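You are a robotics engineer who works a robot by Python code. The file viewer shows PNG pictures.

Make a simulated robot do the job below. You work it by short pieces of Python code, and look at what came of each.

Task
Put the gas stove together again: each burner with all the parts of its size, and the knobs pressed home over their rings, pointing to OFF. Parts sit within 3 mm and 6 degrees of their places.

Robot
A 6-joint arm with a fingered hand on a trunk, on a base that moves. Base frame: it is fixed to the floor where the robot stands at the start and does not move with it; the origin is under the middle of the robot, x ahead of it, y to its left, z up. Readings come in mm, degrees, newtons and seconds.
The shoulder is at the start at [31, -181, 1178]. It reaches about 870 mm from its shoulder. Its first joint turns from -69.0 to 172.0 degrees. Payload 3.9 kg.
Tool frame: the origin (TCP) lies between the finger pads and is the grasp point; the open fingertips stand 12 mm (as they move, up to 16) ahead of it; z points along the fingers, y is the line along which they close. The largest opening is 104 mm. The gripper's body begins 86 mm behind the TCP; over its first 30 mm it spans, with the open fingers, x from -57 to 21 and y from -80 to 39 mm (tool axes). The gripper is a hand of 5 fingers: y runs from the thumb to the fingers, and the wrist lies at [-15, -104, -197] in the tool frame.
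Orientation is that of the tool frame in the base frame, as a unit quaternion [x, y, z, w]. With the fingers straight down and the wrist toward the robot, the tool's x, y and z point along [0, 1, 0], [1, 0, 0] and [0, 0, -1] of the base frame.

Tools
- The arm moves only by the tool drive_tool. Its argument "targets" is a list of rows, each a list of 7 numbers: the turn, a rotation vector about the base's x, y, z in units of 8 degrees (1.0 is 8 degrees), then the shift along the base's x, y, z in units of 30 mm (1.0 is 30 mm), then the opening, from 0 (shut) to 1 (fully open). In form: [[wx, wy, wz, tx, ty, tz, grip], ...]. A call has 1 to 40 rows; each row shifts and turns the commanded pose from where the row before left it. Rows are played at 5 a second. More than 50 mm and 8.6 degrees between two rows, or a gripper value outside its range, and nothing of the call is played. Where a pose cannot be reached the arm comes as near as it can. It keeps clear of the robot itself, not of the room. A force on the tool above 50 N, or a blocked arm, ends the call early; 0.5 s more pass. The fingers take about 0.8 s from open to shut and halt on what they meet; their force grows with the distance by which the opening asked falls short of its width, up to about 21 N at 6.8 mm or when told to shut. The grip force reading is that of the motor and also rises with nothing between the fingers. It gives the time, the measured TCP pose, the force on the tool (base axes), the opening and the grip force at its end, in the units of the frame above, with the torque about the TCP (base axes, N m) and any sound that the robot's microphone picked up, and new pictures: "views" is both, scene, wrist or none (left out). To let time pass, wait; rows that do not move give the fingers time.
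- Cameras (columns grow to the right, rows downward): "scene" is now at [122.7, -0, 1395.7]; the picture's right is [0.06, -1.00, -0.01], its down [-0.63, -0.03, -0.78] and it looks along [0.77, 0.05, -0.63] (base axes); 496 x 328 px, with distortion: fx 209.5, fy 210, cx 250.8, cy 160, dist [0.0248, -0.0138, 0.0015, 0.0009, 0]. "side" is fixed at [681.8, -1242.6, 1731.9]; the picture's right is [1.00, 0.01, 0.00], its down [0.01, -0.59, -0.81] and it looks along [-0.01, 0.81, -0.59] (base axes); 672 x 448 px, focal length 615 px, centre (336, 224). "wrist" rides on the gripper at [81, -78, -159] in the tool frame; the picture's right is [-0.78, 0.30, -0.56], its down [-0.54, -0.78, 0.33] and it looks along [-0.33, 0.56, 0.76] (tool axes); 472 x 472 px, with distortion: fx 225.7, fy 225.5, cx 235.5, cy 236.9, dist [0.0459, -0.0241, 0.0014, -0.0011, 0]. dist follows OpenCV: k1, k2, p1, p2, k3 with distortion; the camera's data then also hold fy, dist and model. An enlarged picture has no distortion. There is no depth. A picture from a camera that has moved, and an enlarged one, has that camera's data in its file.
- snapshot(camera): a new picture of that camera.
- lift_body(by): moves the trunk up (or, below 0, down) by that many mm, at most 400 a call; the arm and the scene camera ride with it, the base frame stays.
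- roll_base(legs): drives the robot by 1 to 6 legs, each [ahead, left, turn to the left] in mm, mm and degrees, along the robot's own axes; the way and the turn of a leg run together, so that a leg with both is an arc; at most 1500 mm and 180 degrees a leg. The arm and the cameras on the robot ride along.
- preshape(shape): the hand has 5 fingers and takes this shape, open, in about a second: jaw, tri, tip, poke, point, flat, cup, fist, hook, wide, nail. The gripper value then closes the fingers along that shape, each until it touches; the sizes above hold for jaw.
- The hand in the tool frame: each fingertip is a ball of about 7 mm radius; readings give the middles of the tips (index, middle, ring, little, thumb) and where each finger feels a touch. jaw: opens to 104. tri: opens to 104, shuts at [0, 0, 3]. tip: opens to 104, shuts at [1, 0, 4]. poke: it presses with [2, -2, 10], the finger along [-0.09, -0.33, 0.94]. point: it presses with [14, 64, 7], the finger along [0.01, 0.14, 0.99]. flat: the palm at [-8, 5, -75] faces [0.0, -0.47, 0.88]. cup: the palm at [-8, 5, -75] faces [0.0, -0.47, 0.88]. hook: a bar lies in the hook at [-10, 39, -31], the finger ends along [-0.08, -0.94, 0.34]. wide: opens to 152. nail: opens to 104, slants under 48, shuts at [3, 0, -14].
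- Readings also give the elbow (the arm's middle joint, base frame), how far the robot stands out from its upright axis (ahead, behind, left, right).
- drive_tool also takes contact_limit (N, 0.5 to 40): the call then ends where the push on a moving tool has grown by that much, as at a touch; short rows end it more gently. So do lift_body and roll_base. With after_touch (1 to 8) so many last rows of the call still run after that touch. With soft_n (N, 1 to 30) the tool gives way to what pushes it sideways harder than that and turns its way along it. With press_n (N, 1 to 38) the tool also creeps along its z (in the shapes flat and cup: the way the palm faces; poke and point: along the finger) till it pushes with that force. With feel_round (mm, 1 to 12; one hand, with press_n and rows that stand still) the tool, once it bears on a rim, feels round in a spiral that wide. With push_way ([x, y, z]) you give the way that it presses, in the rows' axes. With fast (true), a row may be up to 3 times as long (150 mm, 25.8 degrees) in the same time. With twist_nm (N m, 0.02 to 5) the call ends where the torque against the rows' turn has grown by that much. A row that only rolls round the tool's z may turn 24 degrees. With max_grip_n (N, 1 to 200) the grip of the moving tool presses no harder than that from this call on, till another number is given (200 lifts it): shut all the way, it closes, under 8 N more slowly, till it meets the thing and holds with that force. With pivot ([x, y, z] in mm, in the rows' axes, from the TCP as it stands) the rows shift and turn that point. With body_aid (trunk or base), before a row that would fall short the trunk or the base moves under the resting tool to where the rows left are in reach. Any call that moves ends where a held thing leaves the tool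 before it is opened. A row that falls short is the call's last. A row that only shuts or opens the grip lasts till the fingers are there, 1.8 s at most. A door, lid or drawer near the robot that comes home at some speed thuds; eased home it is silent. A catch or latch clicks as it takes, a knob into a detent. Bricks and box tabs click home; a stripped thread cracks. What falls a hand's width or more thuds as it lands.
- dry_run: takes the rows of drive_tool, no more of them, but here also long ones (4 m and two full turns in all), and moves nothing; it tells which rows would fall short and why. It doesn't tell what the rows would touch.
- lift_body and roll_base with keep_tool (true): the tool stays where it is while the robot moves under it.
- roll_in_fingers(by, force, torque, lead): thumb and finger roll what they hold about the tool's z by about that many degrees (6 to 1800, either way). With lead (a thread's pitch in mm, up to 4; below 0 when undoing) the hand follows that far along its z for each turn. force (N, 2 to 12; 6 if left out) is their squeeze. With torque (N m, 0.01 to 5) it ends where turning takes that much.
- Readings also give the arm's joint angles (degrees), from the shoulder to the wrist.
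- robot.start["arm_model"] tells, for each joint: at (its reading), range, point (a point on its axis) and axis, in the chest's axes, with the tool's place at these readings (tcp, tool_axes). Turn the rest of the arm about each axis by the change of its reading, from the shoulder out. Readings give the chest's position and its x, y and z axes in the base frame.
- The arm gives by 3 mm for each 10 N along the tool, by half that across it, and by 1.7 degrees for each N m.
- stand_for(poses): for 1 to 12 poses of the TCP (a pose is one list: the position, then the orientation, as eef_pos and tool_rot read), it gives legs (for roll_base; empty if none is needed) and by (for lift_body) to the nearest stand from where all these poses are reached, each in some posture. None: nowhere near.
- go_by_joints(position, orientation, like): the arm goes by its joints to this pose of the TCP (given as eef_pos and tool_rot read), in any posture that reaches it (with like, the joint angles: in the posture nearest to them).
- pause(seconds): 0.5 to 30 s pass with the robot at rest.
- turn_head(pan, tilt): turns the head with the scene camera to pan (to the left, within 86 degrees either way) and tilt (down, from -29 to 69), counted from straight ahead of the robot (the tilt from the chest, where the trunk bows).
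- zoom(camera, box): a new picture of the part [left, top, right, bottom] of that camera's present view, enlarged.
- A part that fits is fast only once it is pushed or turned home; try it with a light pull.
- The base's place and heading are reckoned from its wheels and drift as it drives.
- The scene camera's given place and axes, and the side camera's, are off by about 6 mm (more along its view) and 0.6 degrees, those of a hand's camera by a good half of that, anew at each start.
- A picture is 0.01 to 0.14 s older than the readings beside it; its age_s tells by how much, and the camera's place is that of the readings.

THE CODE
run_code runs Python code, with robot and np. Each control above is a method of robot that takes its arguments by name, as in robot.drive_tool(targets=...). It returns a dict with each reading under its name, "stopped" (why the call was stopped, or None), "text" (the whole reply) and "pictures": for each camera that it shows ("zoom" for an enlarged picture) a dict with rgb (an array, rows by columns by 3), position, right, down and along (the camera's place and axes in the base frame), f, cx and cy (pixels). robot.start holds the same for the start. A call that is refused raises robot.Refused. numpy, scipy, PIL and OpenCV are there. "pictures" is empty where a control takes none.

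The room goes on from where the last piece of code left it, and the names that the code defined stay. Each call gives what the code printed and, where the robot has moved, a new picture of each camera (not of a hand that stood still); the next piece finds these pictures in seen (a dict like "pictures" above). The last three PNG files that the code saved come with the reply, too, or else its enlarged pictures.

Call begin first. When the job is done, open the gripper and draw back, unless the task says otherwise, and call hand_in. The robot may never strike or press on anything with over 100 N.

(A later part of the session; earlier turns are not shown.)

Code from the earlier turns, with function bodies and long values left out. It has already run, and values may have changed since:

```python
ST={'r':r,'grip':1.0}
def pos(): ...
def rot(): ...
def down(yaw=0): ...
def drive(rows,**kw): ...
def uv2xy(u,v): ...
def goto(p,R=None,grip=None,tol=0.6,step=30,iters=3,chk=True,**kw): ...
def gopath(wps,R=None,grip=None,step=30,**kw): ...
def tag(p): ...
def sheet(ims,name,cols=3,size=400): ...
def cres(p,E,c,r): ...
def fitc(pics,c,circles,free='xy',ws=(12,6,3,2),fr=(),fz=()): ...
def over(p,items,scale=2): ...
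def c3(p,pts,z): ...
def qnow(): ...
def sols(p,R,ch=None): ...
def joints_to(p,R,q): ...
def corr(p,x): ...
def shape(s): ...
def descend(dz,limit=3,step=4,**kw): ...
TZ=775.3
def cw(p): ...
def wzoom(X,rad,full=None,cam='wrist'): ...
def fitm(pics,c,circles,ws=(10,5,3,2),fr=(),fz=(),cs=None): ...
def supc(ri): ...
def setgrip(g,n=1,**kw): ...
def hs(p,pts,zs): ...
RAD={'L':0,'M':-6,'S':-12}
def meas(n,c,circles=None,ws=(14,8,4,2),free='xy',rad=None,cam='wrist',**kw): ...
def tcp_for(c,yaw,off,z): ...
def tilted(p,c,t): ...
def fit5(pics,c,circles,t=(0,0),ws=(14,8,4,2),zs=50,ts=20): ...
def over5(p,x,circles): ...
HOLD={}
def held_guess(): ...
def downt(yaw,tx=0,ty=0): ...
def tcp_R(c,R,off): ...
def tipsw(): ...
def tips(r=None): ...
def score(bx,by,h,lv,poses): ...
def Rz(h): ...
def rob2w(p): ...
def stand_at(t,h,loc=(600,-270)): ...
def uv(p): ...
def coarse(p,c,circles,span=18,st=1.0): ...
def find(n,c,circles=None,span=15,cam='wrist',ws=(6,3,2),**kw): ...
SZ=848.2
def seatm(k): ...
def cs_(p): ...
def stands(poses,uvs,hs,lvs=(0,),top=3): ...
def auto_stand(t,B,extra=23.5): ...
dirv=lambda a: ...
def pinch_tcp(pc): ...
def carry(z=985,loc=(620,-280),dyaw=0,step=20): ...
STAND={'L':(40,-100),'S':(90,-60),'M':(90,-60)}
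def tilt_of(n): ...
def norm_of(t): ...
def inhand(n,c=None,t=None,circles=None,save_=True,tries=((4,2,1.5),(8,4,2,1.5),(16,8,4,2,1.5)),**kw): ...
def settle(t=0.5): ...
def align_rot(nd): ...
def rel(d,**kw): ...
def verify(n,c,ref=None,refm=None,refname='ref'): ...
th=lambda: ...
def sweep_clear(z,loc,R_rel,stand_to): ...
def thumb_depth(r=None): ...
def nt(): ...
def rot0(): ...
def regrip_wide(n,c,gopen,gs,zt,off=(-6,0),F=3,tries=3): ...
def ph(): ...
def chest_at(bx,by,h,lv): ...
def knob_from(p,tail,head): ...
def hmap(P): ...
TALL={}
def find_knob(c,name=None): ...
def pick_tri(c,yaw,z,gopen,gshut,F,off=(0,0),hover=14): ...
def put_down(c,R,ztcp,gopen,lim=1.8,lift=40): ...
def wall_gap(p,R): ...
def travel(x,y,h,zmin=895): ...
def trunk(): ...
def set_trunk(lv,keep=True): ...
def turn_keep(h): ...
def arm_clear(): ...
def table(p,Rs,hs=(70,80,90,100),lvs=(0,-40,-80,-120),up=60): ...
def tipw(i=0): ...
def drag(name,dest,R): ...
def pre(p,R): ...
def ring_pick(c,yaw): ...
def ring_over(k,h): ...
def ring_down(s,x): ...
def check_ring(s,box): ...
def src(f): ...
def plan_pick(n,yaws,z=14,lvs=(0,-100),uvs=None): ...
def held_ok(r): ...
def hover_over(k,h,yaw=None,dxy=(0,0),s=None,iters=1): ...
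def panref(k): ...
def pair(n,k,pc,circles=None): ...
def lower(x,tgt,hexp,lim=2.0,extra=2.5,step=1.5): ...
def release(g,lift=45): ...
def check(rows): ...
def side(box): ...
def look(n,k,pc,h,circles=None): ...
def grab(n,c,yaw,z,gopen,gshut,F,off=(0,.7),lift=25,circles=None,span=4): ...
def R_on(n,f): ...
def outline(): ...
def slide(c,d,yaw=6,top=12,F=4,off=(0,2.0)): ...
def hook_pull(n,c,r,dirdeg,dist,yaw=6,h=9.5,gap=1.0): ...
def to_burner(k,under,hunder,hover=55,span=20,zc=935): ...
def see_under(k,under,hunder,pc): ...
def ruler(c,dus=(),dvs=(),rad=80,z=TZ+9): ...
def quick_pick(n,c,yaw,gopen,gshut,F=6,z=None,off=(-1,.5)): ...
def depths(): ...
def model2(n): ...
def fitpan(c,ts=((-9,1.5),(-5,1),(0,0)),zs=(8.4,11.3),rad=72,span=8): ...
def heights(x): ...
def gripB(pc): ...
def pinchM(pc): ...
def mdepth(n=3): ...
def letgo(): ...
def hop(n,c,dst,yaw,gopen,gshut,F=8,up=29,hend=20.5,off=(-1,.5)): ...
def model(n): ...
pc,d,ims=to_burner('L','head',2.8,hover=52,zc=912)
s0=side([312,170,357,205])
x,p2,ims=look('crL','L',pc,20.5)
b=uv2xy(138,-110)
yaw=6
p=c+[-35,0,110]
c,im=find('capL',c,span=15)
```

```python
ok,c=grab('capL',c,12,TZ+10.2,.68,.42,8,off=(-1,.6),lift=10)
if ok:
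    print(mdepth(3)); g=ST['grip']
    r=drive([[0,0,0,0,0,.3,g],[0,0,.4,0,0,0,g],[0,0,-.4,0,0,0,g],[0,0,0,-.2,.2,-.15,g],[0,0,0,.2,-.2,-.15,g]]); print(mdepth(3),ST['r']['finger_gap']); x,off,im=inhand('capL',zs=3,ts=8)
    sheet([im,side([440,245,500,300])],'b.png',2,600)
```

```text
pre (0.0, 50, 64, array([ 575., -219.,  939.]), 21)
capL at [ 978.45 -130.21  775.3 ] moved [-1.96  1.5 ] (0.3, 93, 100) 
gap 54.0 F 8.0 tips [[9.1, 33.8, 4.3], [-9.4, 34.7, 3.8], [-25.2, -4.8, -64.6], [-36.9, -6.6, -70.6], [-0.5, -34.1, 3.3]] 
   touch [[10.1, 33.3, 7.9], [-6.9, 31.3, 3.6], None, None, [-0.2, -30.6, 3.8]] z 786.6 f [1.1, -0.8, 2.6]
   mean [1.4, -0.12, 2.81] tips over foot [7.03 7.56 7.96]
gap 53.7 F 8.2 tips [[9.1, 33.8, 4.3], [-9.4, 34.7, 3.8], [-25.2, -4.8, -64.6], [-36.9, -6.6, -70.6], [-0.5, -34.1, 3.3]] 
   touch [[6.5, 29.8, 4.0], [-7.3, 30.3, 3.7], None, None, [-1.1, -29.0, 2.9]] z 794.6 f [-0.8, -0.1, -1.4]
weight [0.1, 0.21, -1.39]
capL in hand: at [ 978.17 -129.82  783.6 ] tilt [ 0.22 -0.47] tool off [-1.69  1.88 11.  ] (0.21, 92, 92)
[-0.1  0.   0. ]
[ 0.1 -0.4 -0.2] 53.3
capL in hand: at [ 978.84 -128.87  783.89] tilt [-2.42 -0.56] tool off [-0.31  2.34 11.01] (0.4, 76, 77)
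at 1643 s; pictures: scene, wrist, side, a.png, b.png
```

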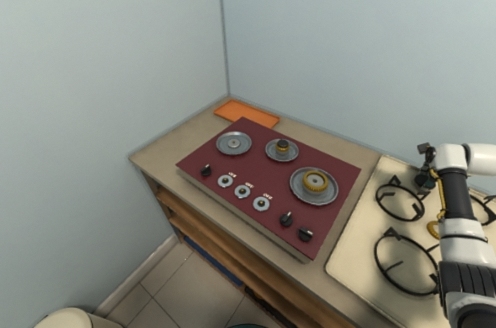

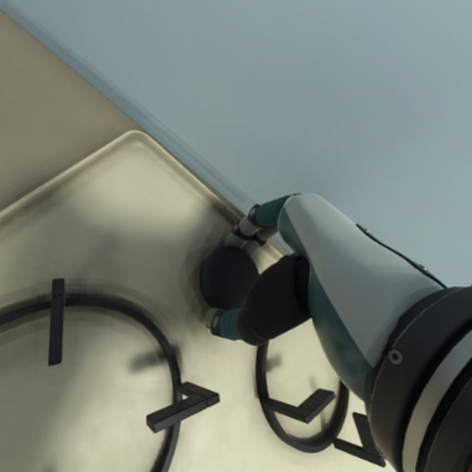

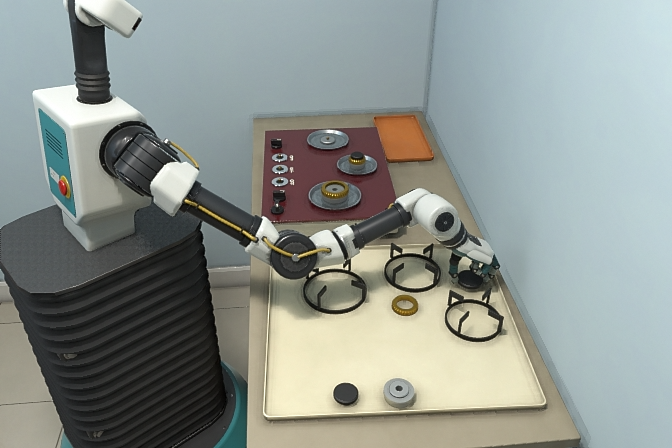

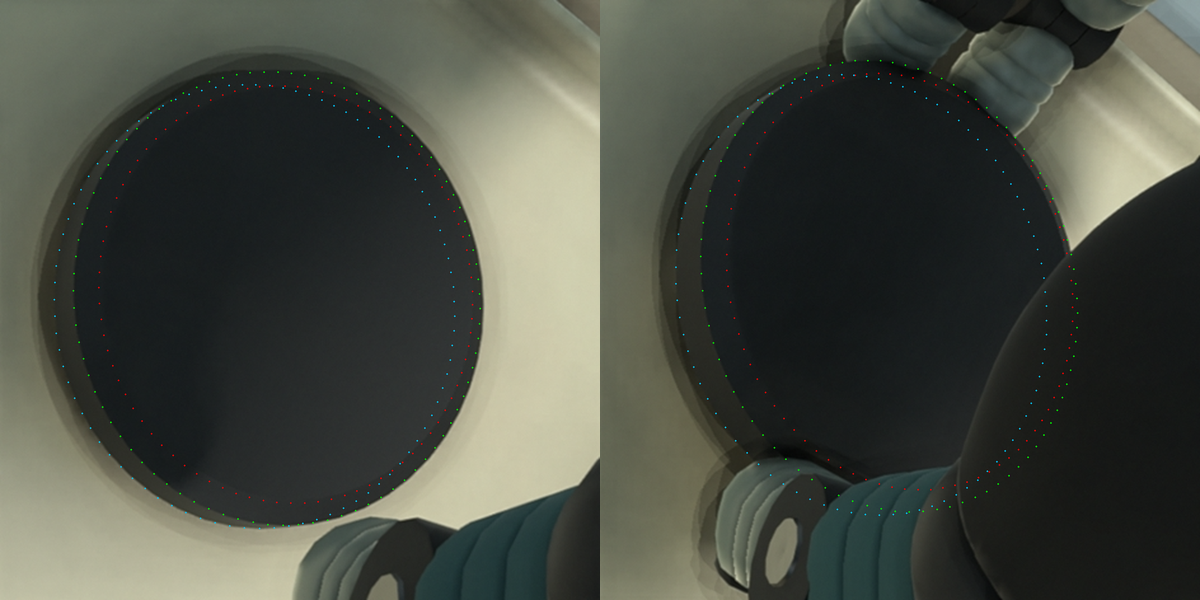

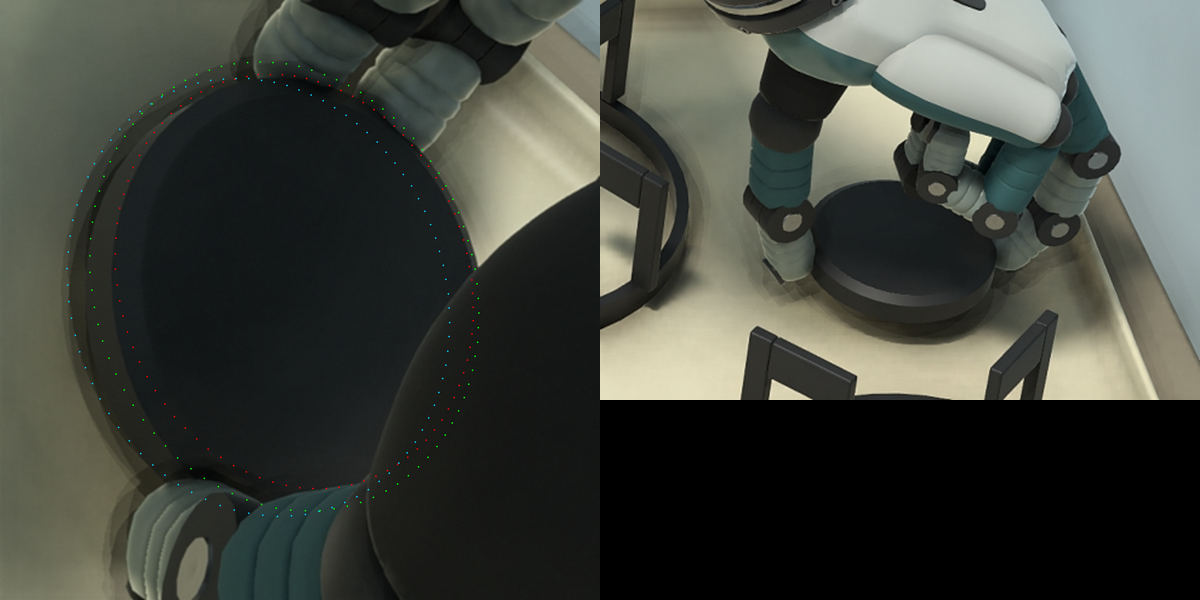

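```python
HOLD['off']=np.array([-1.0,.8,11.]); HOLD['n']=np.array([0,0,-1.])
pc,d,ims0=to_burner('L','cr',21.4,hover=42,zc=922); print(depths())
R=hover_over('L',37,s=pc+d,iters=1)
x,p2,ims=pair('capL','L',pc); print('want',d,depths()); sheet([ims0[1],ims[1],side([312,165,357,200])],'a.png',3,560)
```

```text
gap 53.1 F 7.8 tips [[9.2, 34.0, 3.7], [-8.6, 35.3, 2.7], [-26.1, -5.2, -66.3], [-36.9, -6.6, -70.6], [-0.3, -34.2, 2.7]] 
   touch [[5.5, 28.7, 4.0], [-7.7, 29.9, 2.5], None, None, [-1.0, -29.2, 3.0]] z 922.3 f [0.1, -0.6, -1.5]
base [ 49.4 -95.1  42.2]
gap 53.1 F 8.1 tips [[9.2, 34.0, 3.7], [-8.6, 35.3, 2.7], [-26.1, -5.2, -66.3], [-36.9, -6.6, -70.6], [-0.3, -34.2, 2.7]] 
   touch [[5.7, 28.8, 3.7], [-7.7, 29.9, 3.3], None, None, [-1.9, -29.2, 2.2]] z 922.7 f [0.2, 0.1, -1.3]
pre (0.0, 19, 92, array([374., -73., 931.]), 285) (0.0, 26, 53, array([353., -90., 909.]), 285)
panL at [657.97 115.27 848.2 ] moved [-1.03  1.27] (0.26, 116, 127) 
cr at [658.23 114.35 869.6 ] moved [ 0.24 -0.86] (0.34, 154, 154) 
pan [657.98 115.2  848.2 ] (0.28, 118, 118) cr - pan [ 0.24 -0.86  0.  ]
gap 53.1 F 8.5 tips [[9.2, 34.0, 3.7], [-8.6, 35.3, 2.7], [-26.1, -5.2, -66.3], [-36.9, -6.6, -70.6], [-0.3, -34.2, 2.7]] 
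   touch [[5.8, 29.4, 3.9], [-8.2, 30.3, 2.3], None, None, [-1.5, -29.3, 3.2]] z 921.5 f [0.1, 0.8, -1.7]
[-0.2, 0.4, None, None, -0.5]
pre (0.0, 22, 73, array([347., -66., 917.]), 304) (0.0, 22, 51, array([335., -77., 905.]), 304)
capL in hand: at [659.17 113.89 886.57] tilt [ 0.7  -0.48] tool off [-2.16  0.92 10.83] (0.19, 98, 98)
   pan [657.67 115.09 848.2 ] (0.26, 61, 61)  part-pan [ 1.5  -1.2  38.37]
want [ 0.24 -0.86  0.  ] [-0.6, -1.3, None, None, -0.3]
at 1657 s; pictures: scene, wrist, side, a.png
```

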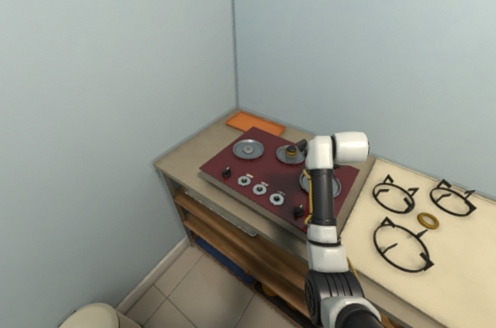

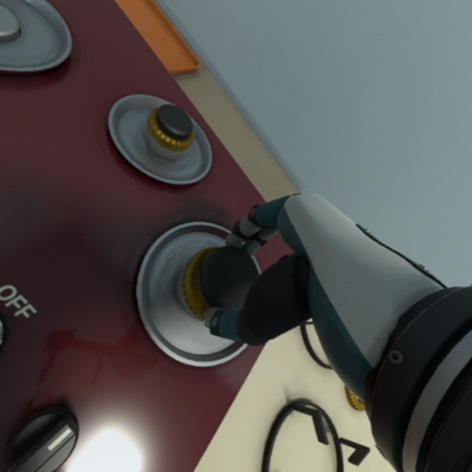

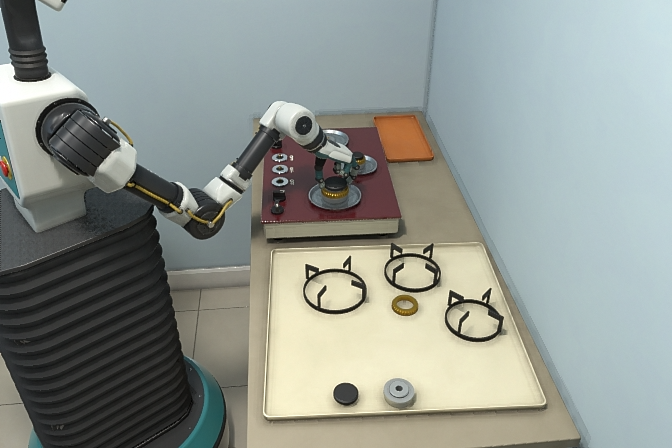

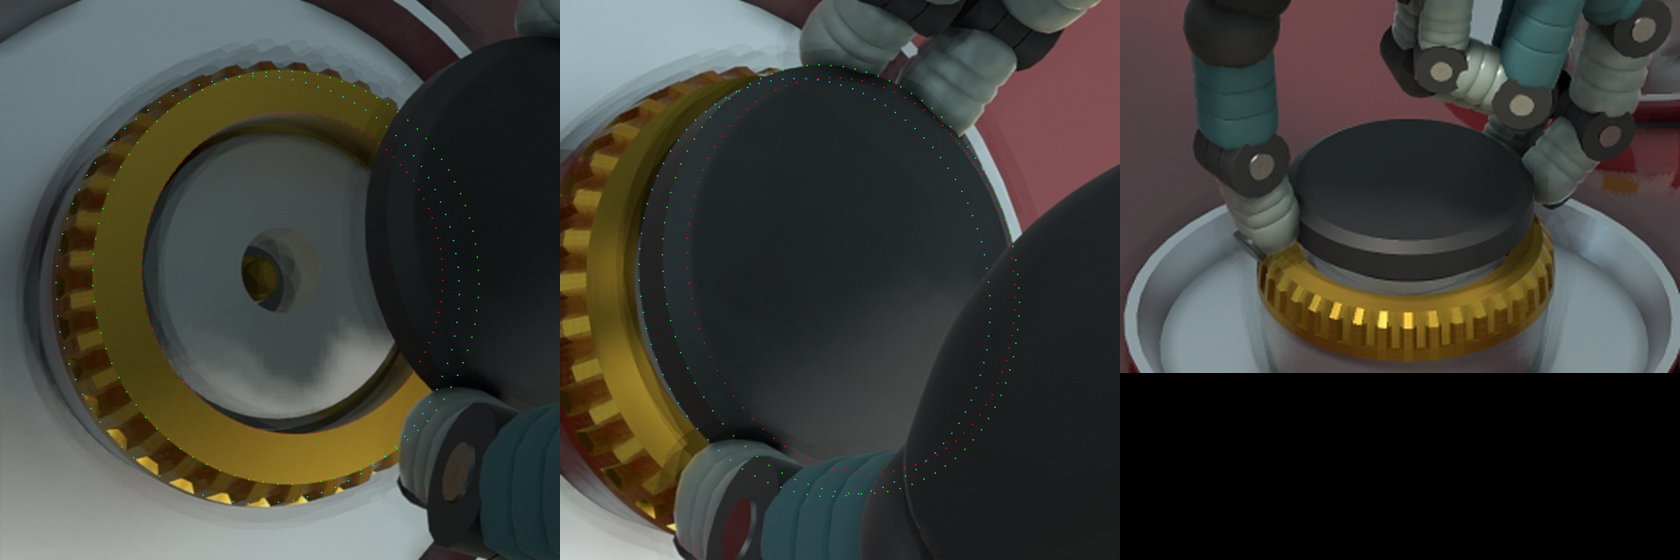

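```python
h=lower(x,x[:3]+[-1.8,.4,0],29.5,lim=2.5)
x,p2,ims=pair('capL','L',pc); sheet(ims[1:]+[side([312,165,357,200])],'a.png',2,700)
```

```text
foot over stove 34.0 (expected 29.5) touch [0.35, 0.39, 0.04]
gap 53.5 F 7.9 tips [[9.2, 34.0, 3.7], [-8.6, 35.3, 2.7], [-26.1, -5.2, -66.3], [-36.9, -6.6, -70.6], [-0.3, -34.2, 2.7]] 
   touch [[6.3, 28.7, 3.4], [-9.6, 31.2, 5.0], None, None, [-1.5, -28.8, 3.5]] z 893.0 f [1.4, 0.7, 0.8]
capL in hand: at [656.29 112.83 881.88] tilt [ 0.6  -0.37] tool off [-3.87  0.59 11.12] (0.26, 102, 102)
   pan [657.74 114.05 848.2 ] (0.27, 96, 96)  part-pan [-1.44 -1.22 33.68]
at 1660 s; pictures: scene, wrist, side, a.png
```

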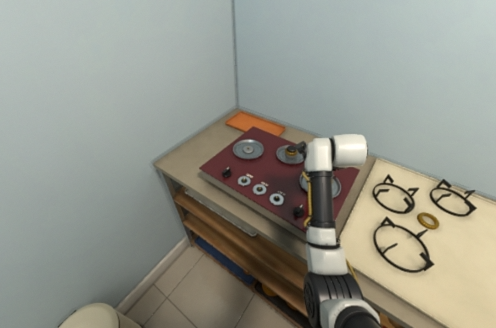

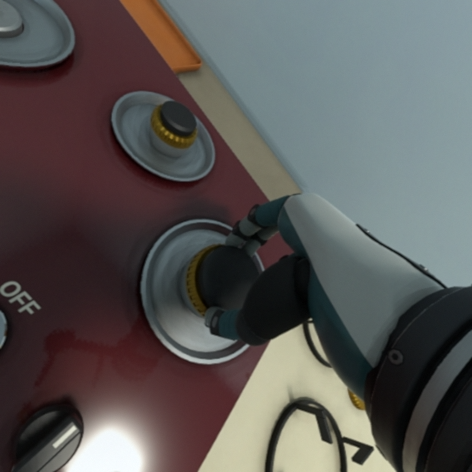

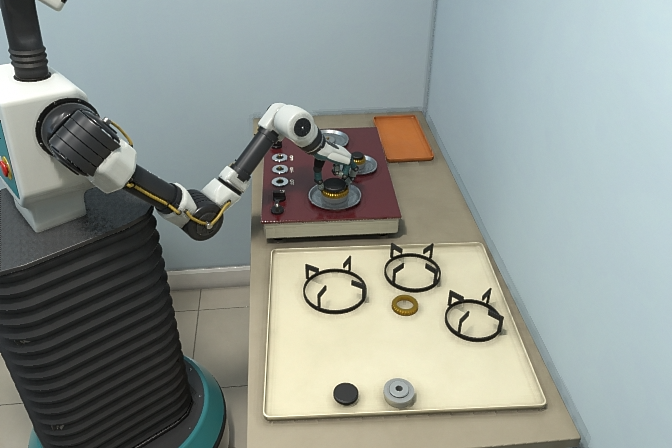

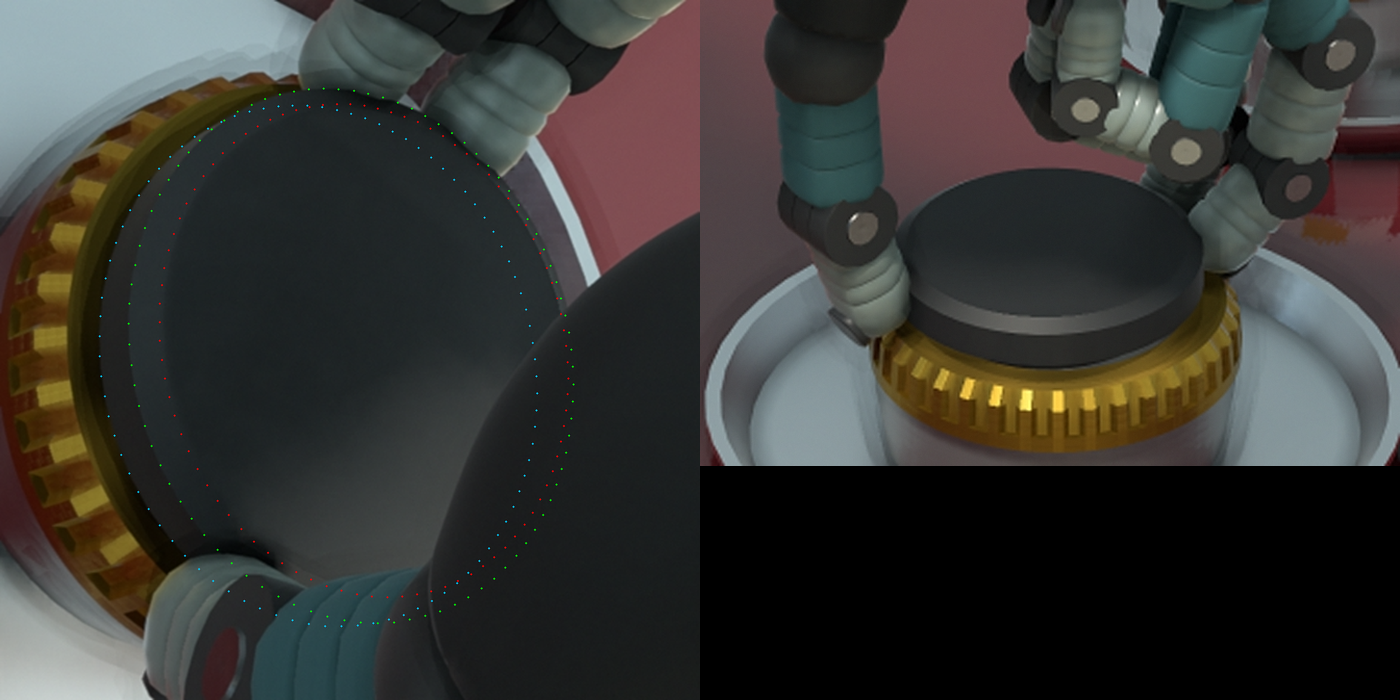

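```python
rel([1.1,.3,0]); settle(); s0=side([312,165,357,200])
drive([[0,0,0,0,0,0,g] for g in (.50,.54,.58,.62,.66,.69,.69)]); rel([0,0,45],step=8); settle()
goto(np.r_[pc[:2]+[15,-15],SZ+105],rot(),iters=1); settle()
x,p2,ims=look('capL','L',pc,29); sheet([s0,ims[1],side([312,165,357,200])],'a.png',3,560)
```

```text
capL in hand: at [657.06 113.03 879.38] tilt [-0.06 -0.56] tool off [17.56 -6.88 73.05] (0.22, 130, 130)
   pan [657.88 114.21 850.21] (0.25, 170, 170)  part-pan [-0.82 -1.18 29.17]
at 1667 s; pictures: scene, wrist, side, a.png
```

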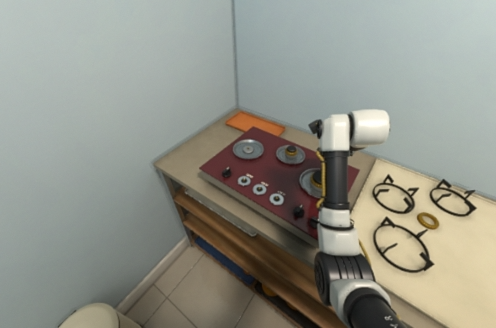

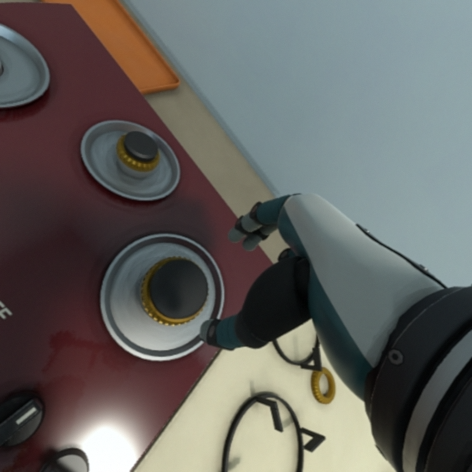

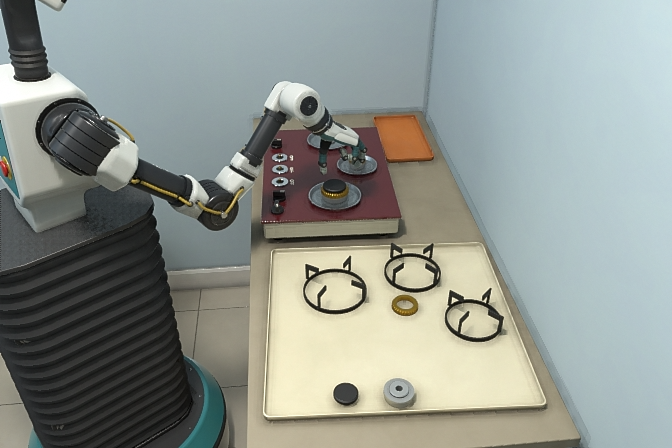

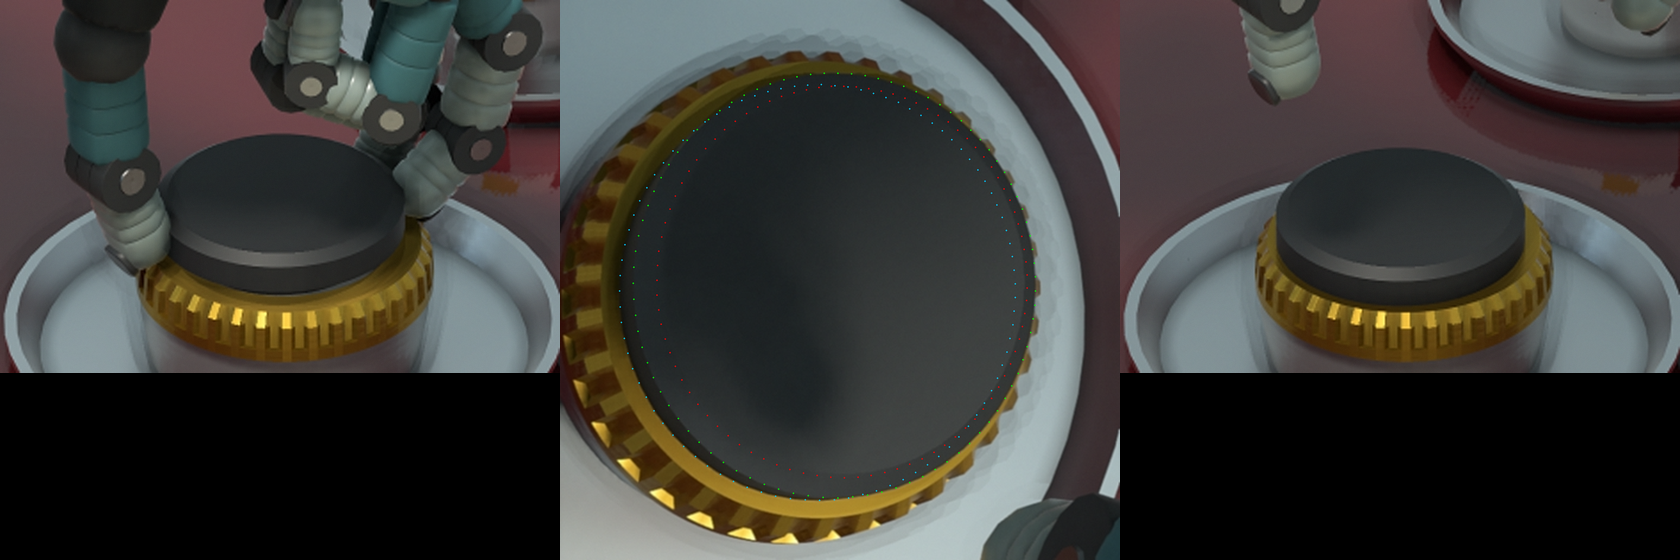

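```python
carry(z=985); setgrip(.66,2)
b=uv2xy(85,-240); travel(b[0],b[1],20); yaw=8
hm=np.array([796,-452,TZ]); cm=np.array([823,-205,TZ])
goto(cm+[0,0,85],down(yaw),iters=1); settle(); cm,im2=find('crM',cm,span=14)
goto(hm+[0,0,80],down(yaw),iters=1); settle(); hm,im1=find('headM',hm,span=14)
ok,hm=grab('headM',hm,yaw,TZ+12.5,.66,.40,10,off=(-1,.5),lift=12)
if ok:
    dst=cm+[-5,-76,0]; p=dst-rot().apply(HOLD['off'])
    gopath([p+[0,0,14],p+[0,0,5]],iters=0,step=20); r=descend(9,2,1.5); print(r['stopped'] is not None,pos()-p); release(.68,65)
    hm,im1=find('headM',dst,span=6); goto(cm+[0,0,80],down(yaw),iters=1); settle(); cm,im2=find('crM',cm,span=5); print(hm-cm)
    sheet([im1,im2,side([375,280,445,350])],'b.png',3,520)
```

```text
base [ 109.6 -229.    20.2]
crM at [ 823.41 -207.21  775.3 ] moved [ 0.41 -2.21] (0.47, 215, 253) 
headM at [ 796.18 -455.84  775.3 ] moved [ 0.18 -3.84] (0.25, 314, 319) 
pre (0.0, 46, 73, array([ 388., -494.,  923.]), 242)
headM at [ 797.89 -455.47  775.3 ] moved [1.71 0.37] (0.25, 337, 342) 
gap 51.1 F 10.3 tips [[8.5, 33.9, 4.6], [-9.7, 34.2, 3.5], [-24.6, -5.1, -65.0], [-36.5, -5.7, -71.0], [-0.4, -31.2, 3.9]] 
   touch [[8.5, 29.3, 3.1], [-8.0, 29.0, 2.5], None, None, [-1.5, -25.8, 1.9]] z 788.5 f [-0.1, 0.3, 0.5]
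   mean [-0.07, 0.06, -0.39] tips over foot [8.51 9.68 9.35]
gap 51.1 F 10.4 tips [[8.5, 33.9, 4.6], [-9.7, 34.2, 3.5], [-25.9, -5.0, -65.6], [-36.5, -5.7, -71.0], [-0.4, -31.2, 3.9]] 
   touch [[8.4, 30.2, 3.3], [-8.0, 29.0, 3.1], None, None, [-1.2, -27.3, 2.0]] z 800.9 f [-0.5, -0.2, -1.5]
weight [-0.29, -0.05, -1.2]
headM in hand: at [ 798.  -457.2  788.6] tilt [ 1.53 -0.17] tool off [-2.32  1.1  12.31] (0.25, 258, 258)
True [2.09 0.31 0.1 ]
headM at [ 819.61 -281.92  775.3 ] moved [1.2  1.28] (0.24, 316, 316) 
crM at [ 824.27 -206.55  775.3 ] moved [0.86 0.66] (0.25, 253, 261) 
[ -4.66 -75.38   0.  ]
at 1703 s; pictures: scene, wrist, side, a.png, b.png
```

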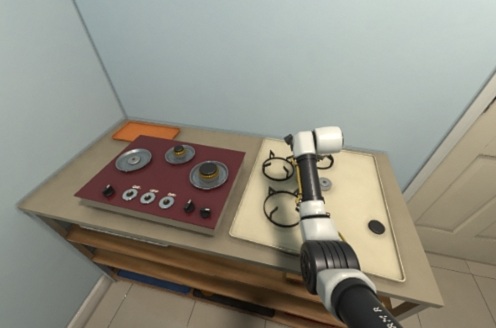

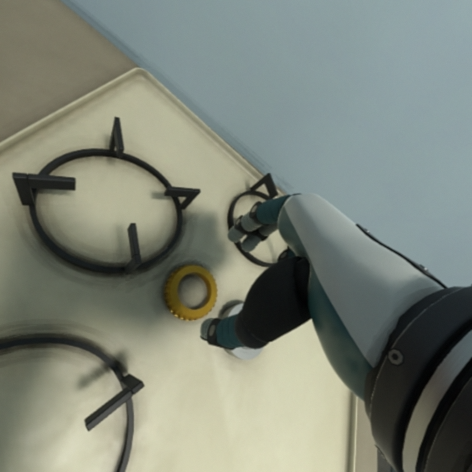

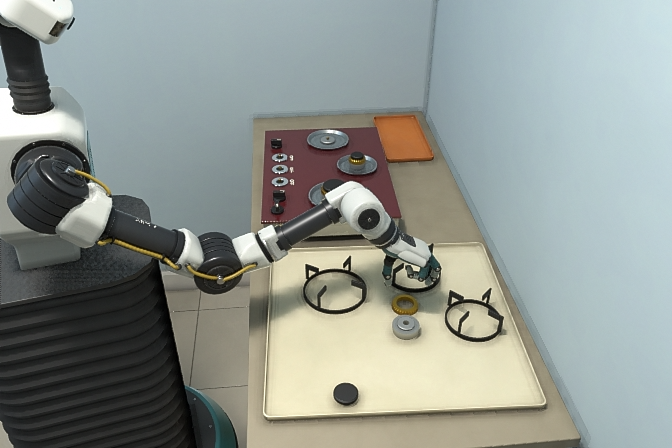

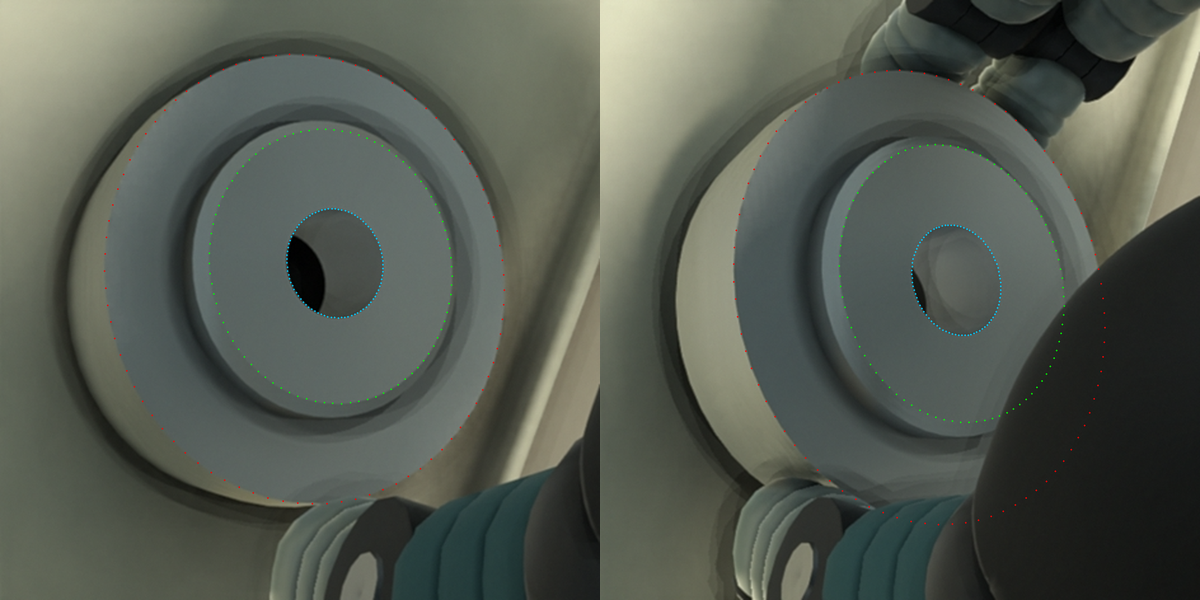

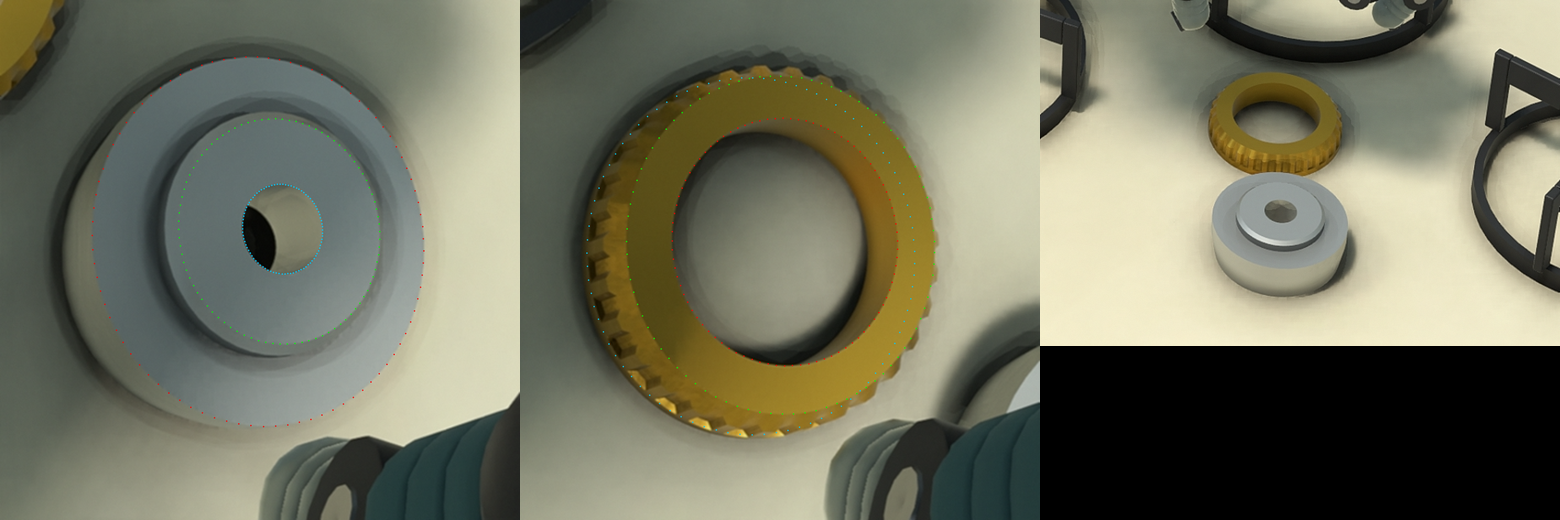

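```python
HM=lambda k:[[35.2+RAD[k],17.8],[23.6+RAD[k],22.8],[7,22.8]]
goto((cm+hm)/2+[10,-25,85],down(yaw),iters=1); settle()
cm,im1=find('crM',cm,span=3); hm,im2=find('headM',hm,circles=HM('M'),span=3); print(hm-cm)
r=hop('crM',cm,hm,yaw,.67,.42,hend=24.5)
if not r['stopped']:
    r=descend(9,1.5,2); print(r['stopped'] is not None,pos()[2]-TZ)
setgrip(.68,3); rel([0,0,50],step=10); settle()
x,off,im=inhand('crM',np.r_[hm[:2],TZ+18],save_=False); h2,im2=find('headM',hm,circles=HM('M')[1:],span=4); print('crown-head',x[:3]-h2)
sheet([im,side([385,300,430,345])],'a.png',2,650)
```

```text
crM at [ 823.44 -207.12  775.3 ] moved [-0.83 -0.57] (0.25, 245, 258) 
headM at [ 820.07 -281.58  775.3 ] moved [0.45 0.35] (0.25, 304, 314) 
[ -3.37 -74.46   0.  ]
touch True 10.700000000000045 [1.21 1.61]
hop 3.0 [-0.8, -0.6, None, None, -1.5]
gap 52.2 F 7.5 tips [[9.7, 33.4, 3.7], [-8.9, 34.2, 4.0], [-24.7, -5.3, -64.5], [-36.9, -4.4, -70.1], [-0.2, -34.6, 2.3]] 
   touch [[7.5, 28.2, 4.5], [-7.9, 29.2, 4.6], None, None, [-0.4, -28.0, 3.8]] z 810.0 f [-0.4, -0.6, -1.8]
True 31.800000000000068
crM in hand: at [ 817.84 -282.14  793.32] tilt [-0.3  -0.42] tool off [ 0.34 -0.23 61.98] (0.23, 242, 242)
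headM at [ 818.08 -281.5   775.3 ] moved [-1.99  0.08] (0.25, 196, 209) 
crown-head [-0.24 -0.65 18.02]
at 1721 s; pictures: scene, wrist, side, a.png
```

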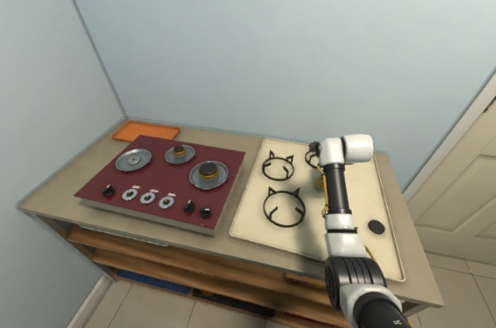

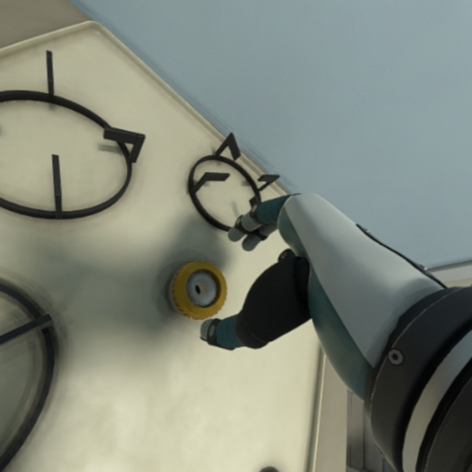

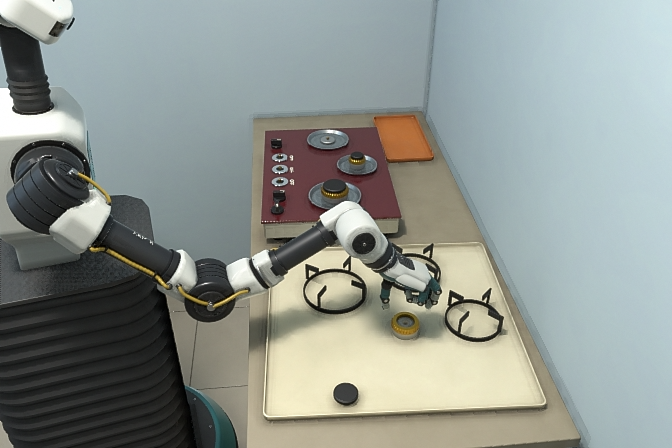

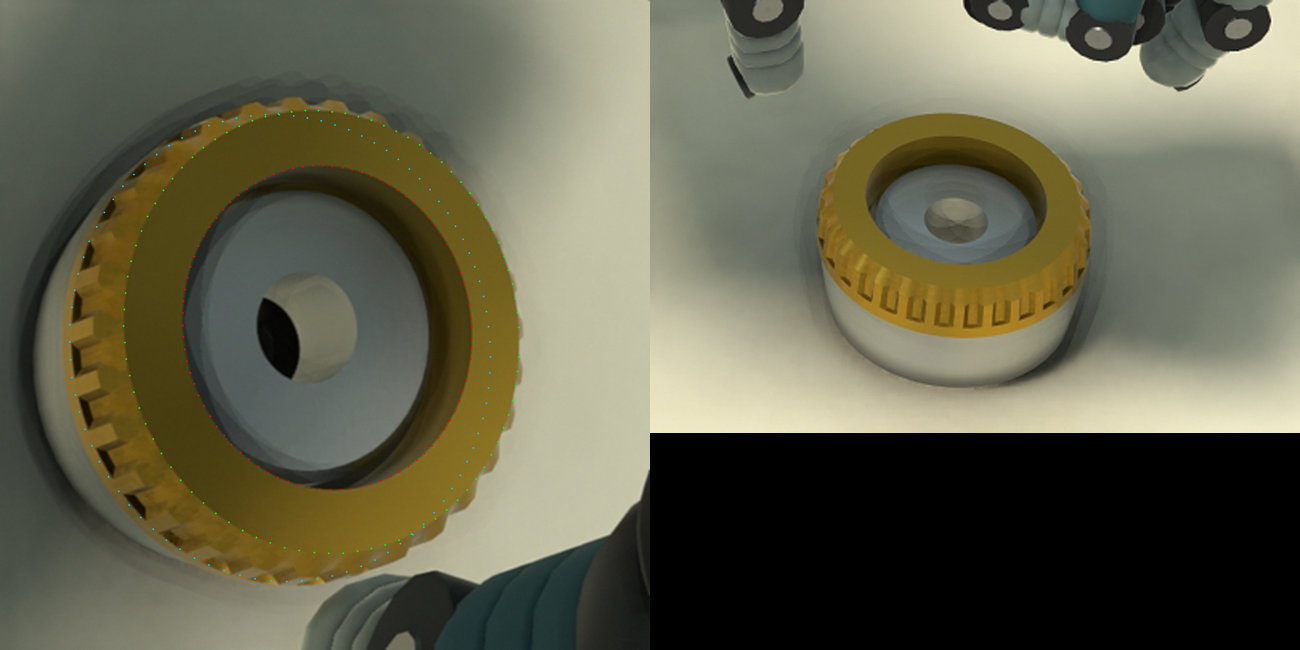

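```python
STK=[[19.8,29.3],[27,29.3],[7,22.8]]
ok,hm=grab('stack',np.r_[h2[:2],TZ],yaw,TZ+13,.68,.40,11,off=(-1,.5),lift=12,circles=STK)
if ok:
    print(mdepth(2)); g=ST['grip']
    r=drive([[0,0,0,0,0,.3,g],[0,0,.4,0,0,0,g],[0,0,-.4,0,0,0,g],[0,0,0,-.2,.2,-.15,g],[0,0,0,.2,-.2,-.15,g]]); print(mdepth(3),ST['r']['finger_gap']); x,off,im=inhand('stack',circles=STK,zs=3,ts=8)
    sheet([im,side([375,290,435,345])],'b.png',2,600)
```

```text
pre (0.0, 29, 74, array([ 413., -342.,  924.]), 202)
stack at [ 817.87 -282.57  775.3 ] moved [-0.21 -1.08] (0.52, 189, 245) 
gap 50.4 F 11.0 tips [[9.9, 32.9, 3.6], [-7.6, 32.7, 4.0], [-25.4, -4.0, -65.9], [-37.3, -5.0, -70.7], [0.2, -32.2, 2.0]] 
   touch [[7.8, 28.1, 2.8], [-8.3, 29.0, 2.9], None, None, [-0.8, -26.9, 2.2]] z 785.6 f [-0.1, -0.3, -0.1]
   mean [0.16, 0.29, -0.55] tips over foot [6.92 6.47 8.11]
gap 50.4 F 11.1 tips [[9.9, 32.9, 3.6], [-7.6, 32.7, 4.0], [-25.4, -4.0, -65.9], [-37.3, -5.0, -70.7], [0.2, -32.2, 2.0]] 
   touch [[7.9, 27.8, 3.1], [-8.1, 27.6, 3.0], None, None, [-1.3, -26.4, 2.4]] z 797.9 f [1.2, 0.2, -2.8]
weight [-0.27, -0.01, -2.57]
stack in hand: at [ 820.51 -282.45  787.01] tilt [ 0.59 -1.76] tool off [-0.25  3.35 10.9 ] (0.27, 210, 210)
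[0.8 0.5 0.8]
[0.7 0.4 0.8] 49.5
stack in hand: at [ 818.86 -281.37  786.84] tilt [ 2.21 -1.28] tool off [-0.58  1.15 12.06] (0.26, 202, 202)
at 1736 s; pictures: scene, wrist, side, a.png, b.png
```

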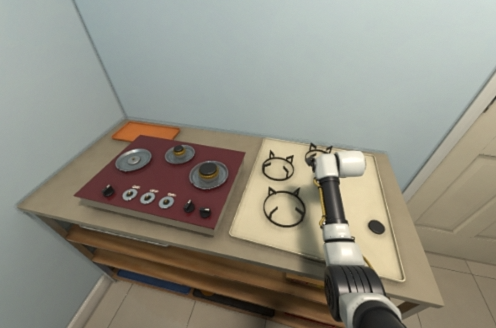

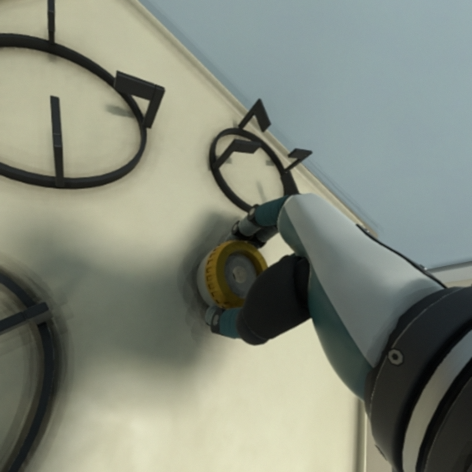

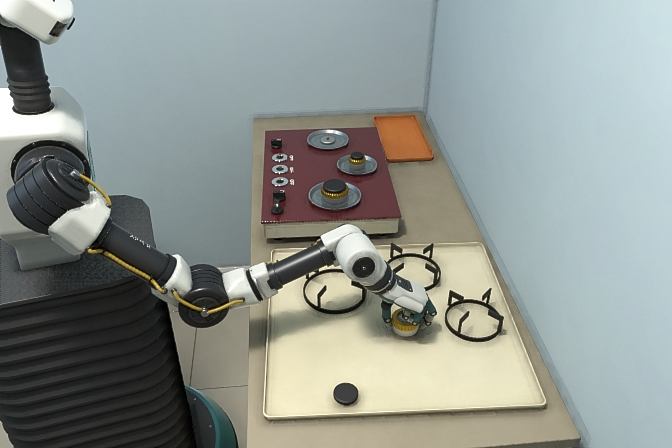

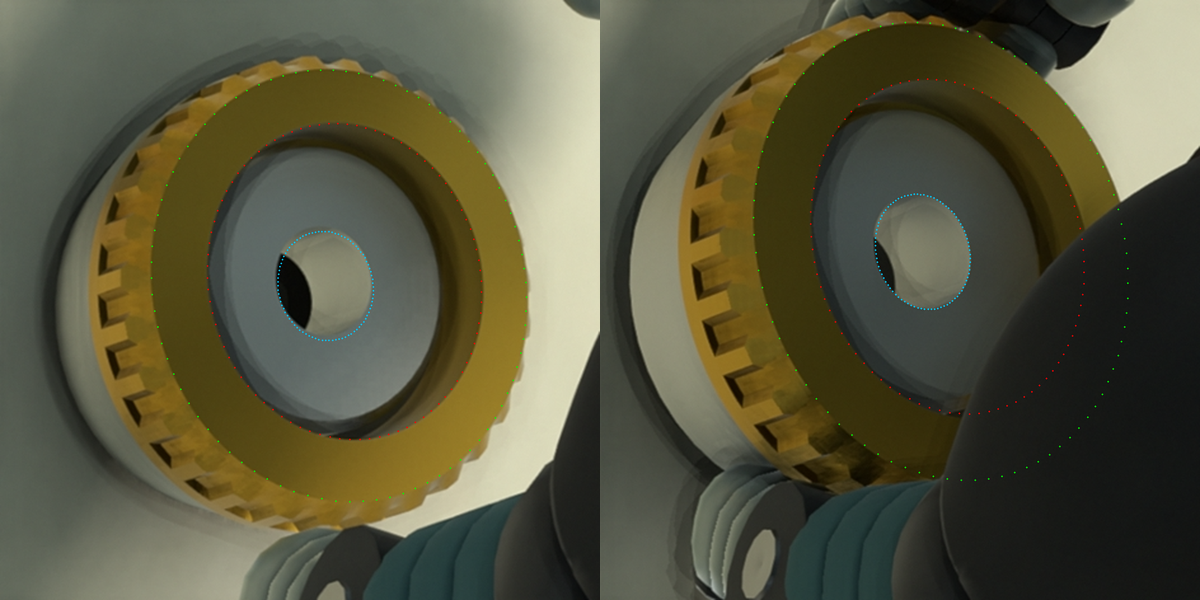

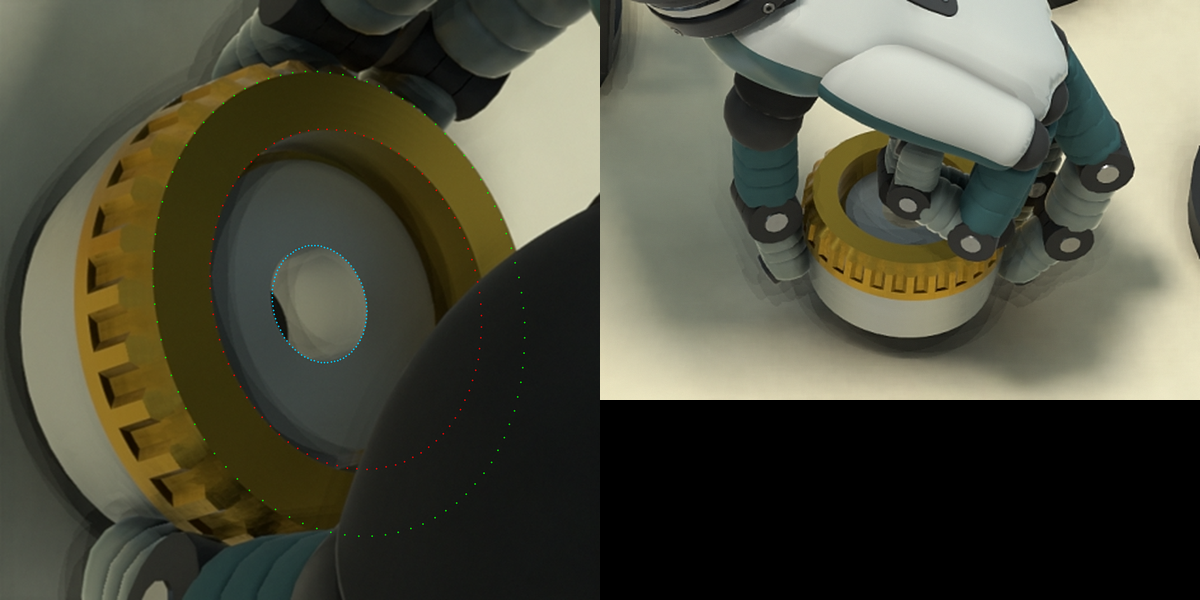

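```python
HOLD['off']=np.array([-1.0,.8,11.2]); HOLD['n']=np.array([0,0,-1.]); STAND['M']=(90,-60)
pc,d,ims0=to_burner('M','seat',0,hover=62,zc=930); print(depths())
R=hover_over('M',16,s=pc+[-.4,.4,0],iters=1)
def pair2(n,k,pc,C):
    P=panref(k); z=wzoom(np.r_[pc[:2],SZ+8],68.1+RAD[k]+4); p2,_,q2=fitc([z],coarse(z,pc,P,4,.5),P,ws=(4,2,1.5))
    x,off,im=inhand(n,circles=C,zs=1,ts=.3); print('   pan',p2,q2,' part-pan',(x[:3]-p2).round(2)); return x,p2,[over(z,[(p2,P)]),im]
x,p2,ims=pair2('stack','M',pc,STK); sheet([ims0[1],ims[1],side([306,115,351,155])],'a.png',3,560)
```

```text
gap 49.5 F 10.9 tips [[8.1, 31.9, 3.9], [-8.3, 33.3, 4.3], [-25.4, -4.0, -65.9], [-37.3, -5.0, -70.7], [-0.7, -32.8, 3.3]] 
   touch [[7.2, 27.0, 3.3], [-7.4, 27.4, 2.8], None, None, [-0.5, -27.1, 2.2]] z 930.4 f [-0.6, 0.8, -2.5]
base [ 97.1 -50.7  64. ]
gap 49.2 F 11.4 tips [[9.8, 31.9, 3.6], [-9.3, 33.4, 4.3], [-25.4, -4.0, -65.9], [-37.3, -5.0, -70.7], [0.3, -32.5, 3.3]] 
   touch [[8.0, 28.4, 3.0], [-7.8, 29.1, 3.3], None, None, [-1.8, -27.3, 1.8]] z 931.7 f [1.4, 0.6, -2.4]
pre (0.0, 28, 56, array([420., 118., 971.]), 265) (0.0, 29, 56, array([410., 102., 949.]), 265)
panM at [631.12 416.54 848.2 ] moved [-3.88  0.54] (0.25, 132, 136) 
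seat at [630.44 417.13 848.2 ] moved [-0.73  0.62] (0.28, 90, 90) 
pan [631.17 416.51 848.2 ] (0.25, 128, 128) seat - pan [-0.73  0.62  0.  ]
gap 49.1 F 11.8 tips [[9.8, 31.9, 3.6], [-9.3, 33.4, 4.3], [-25.4, -4.0, -65.9], [-37.3, -5.0, -70.7], [0.3, -32.5, 3.3]] 
   touch [[7.7, 28.7, 3.0], [-8.6, 28.4, 3.0], None, None, [-1.2, -27.4, 2.3]] z 920.9 f [0.2, -0.3, -1.8]
[0.6, 1.3, None, None, 1.0]
pre (0.0, 26, 57, array([392., 110., 946.]), 258) (0.0, 26, 50, array([390., 105., 942.]), 258)
stack in hand: at [628.26 412.86 863.83] tilt [-0.41  0.04] tool off [-1.27 -2.13 11.09] (0.3, 173, 173)
   pan [629.89 413.94 848.2 ] (0.25, 56, 56)  part-pan [-1.63 -1.08 15.63]
at 1748 s; pictures: scene, wrist, side, a.png
```

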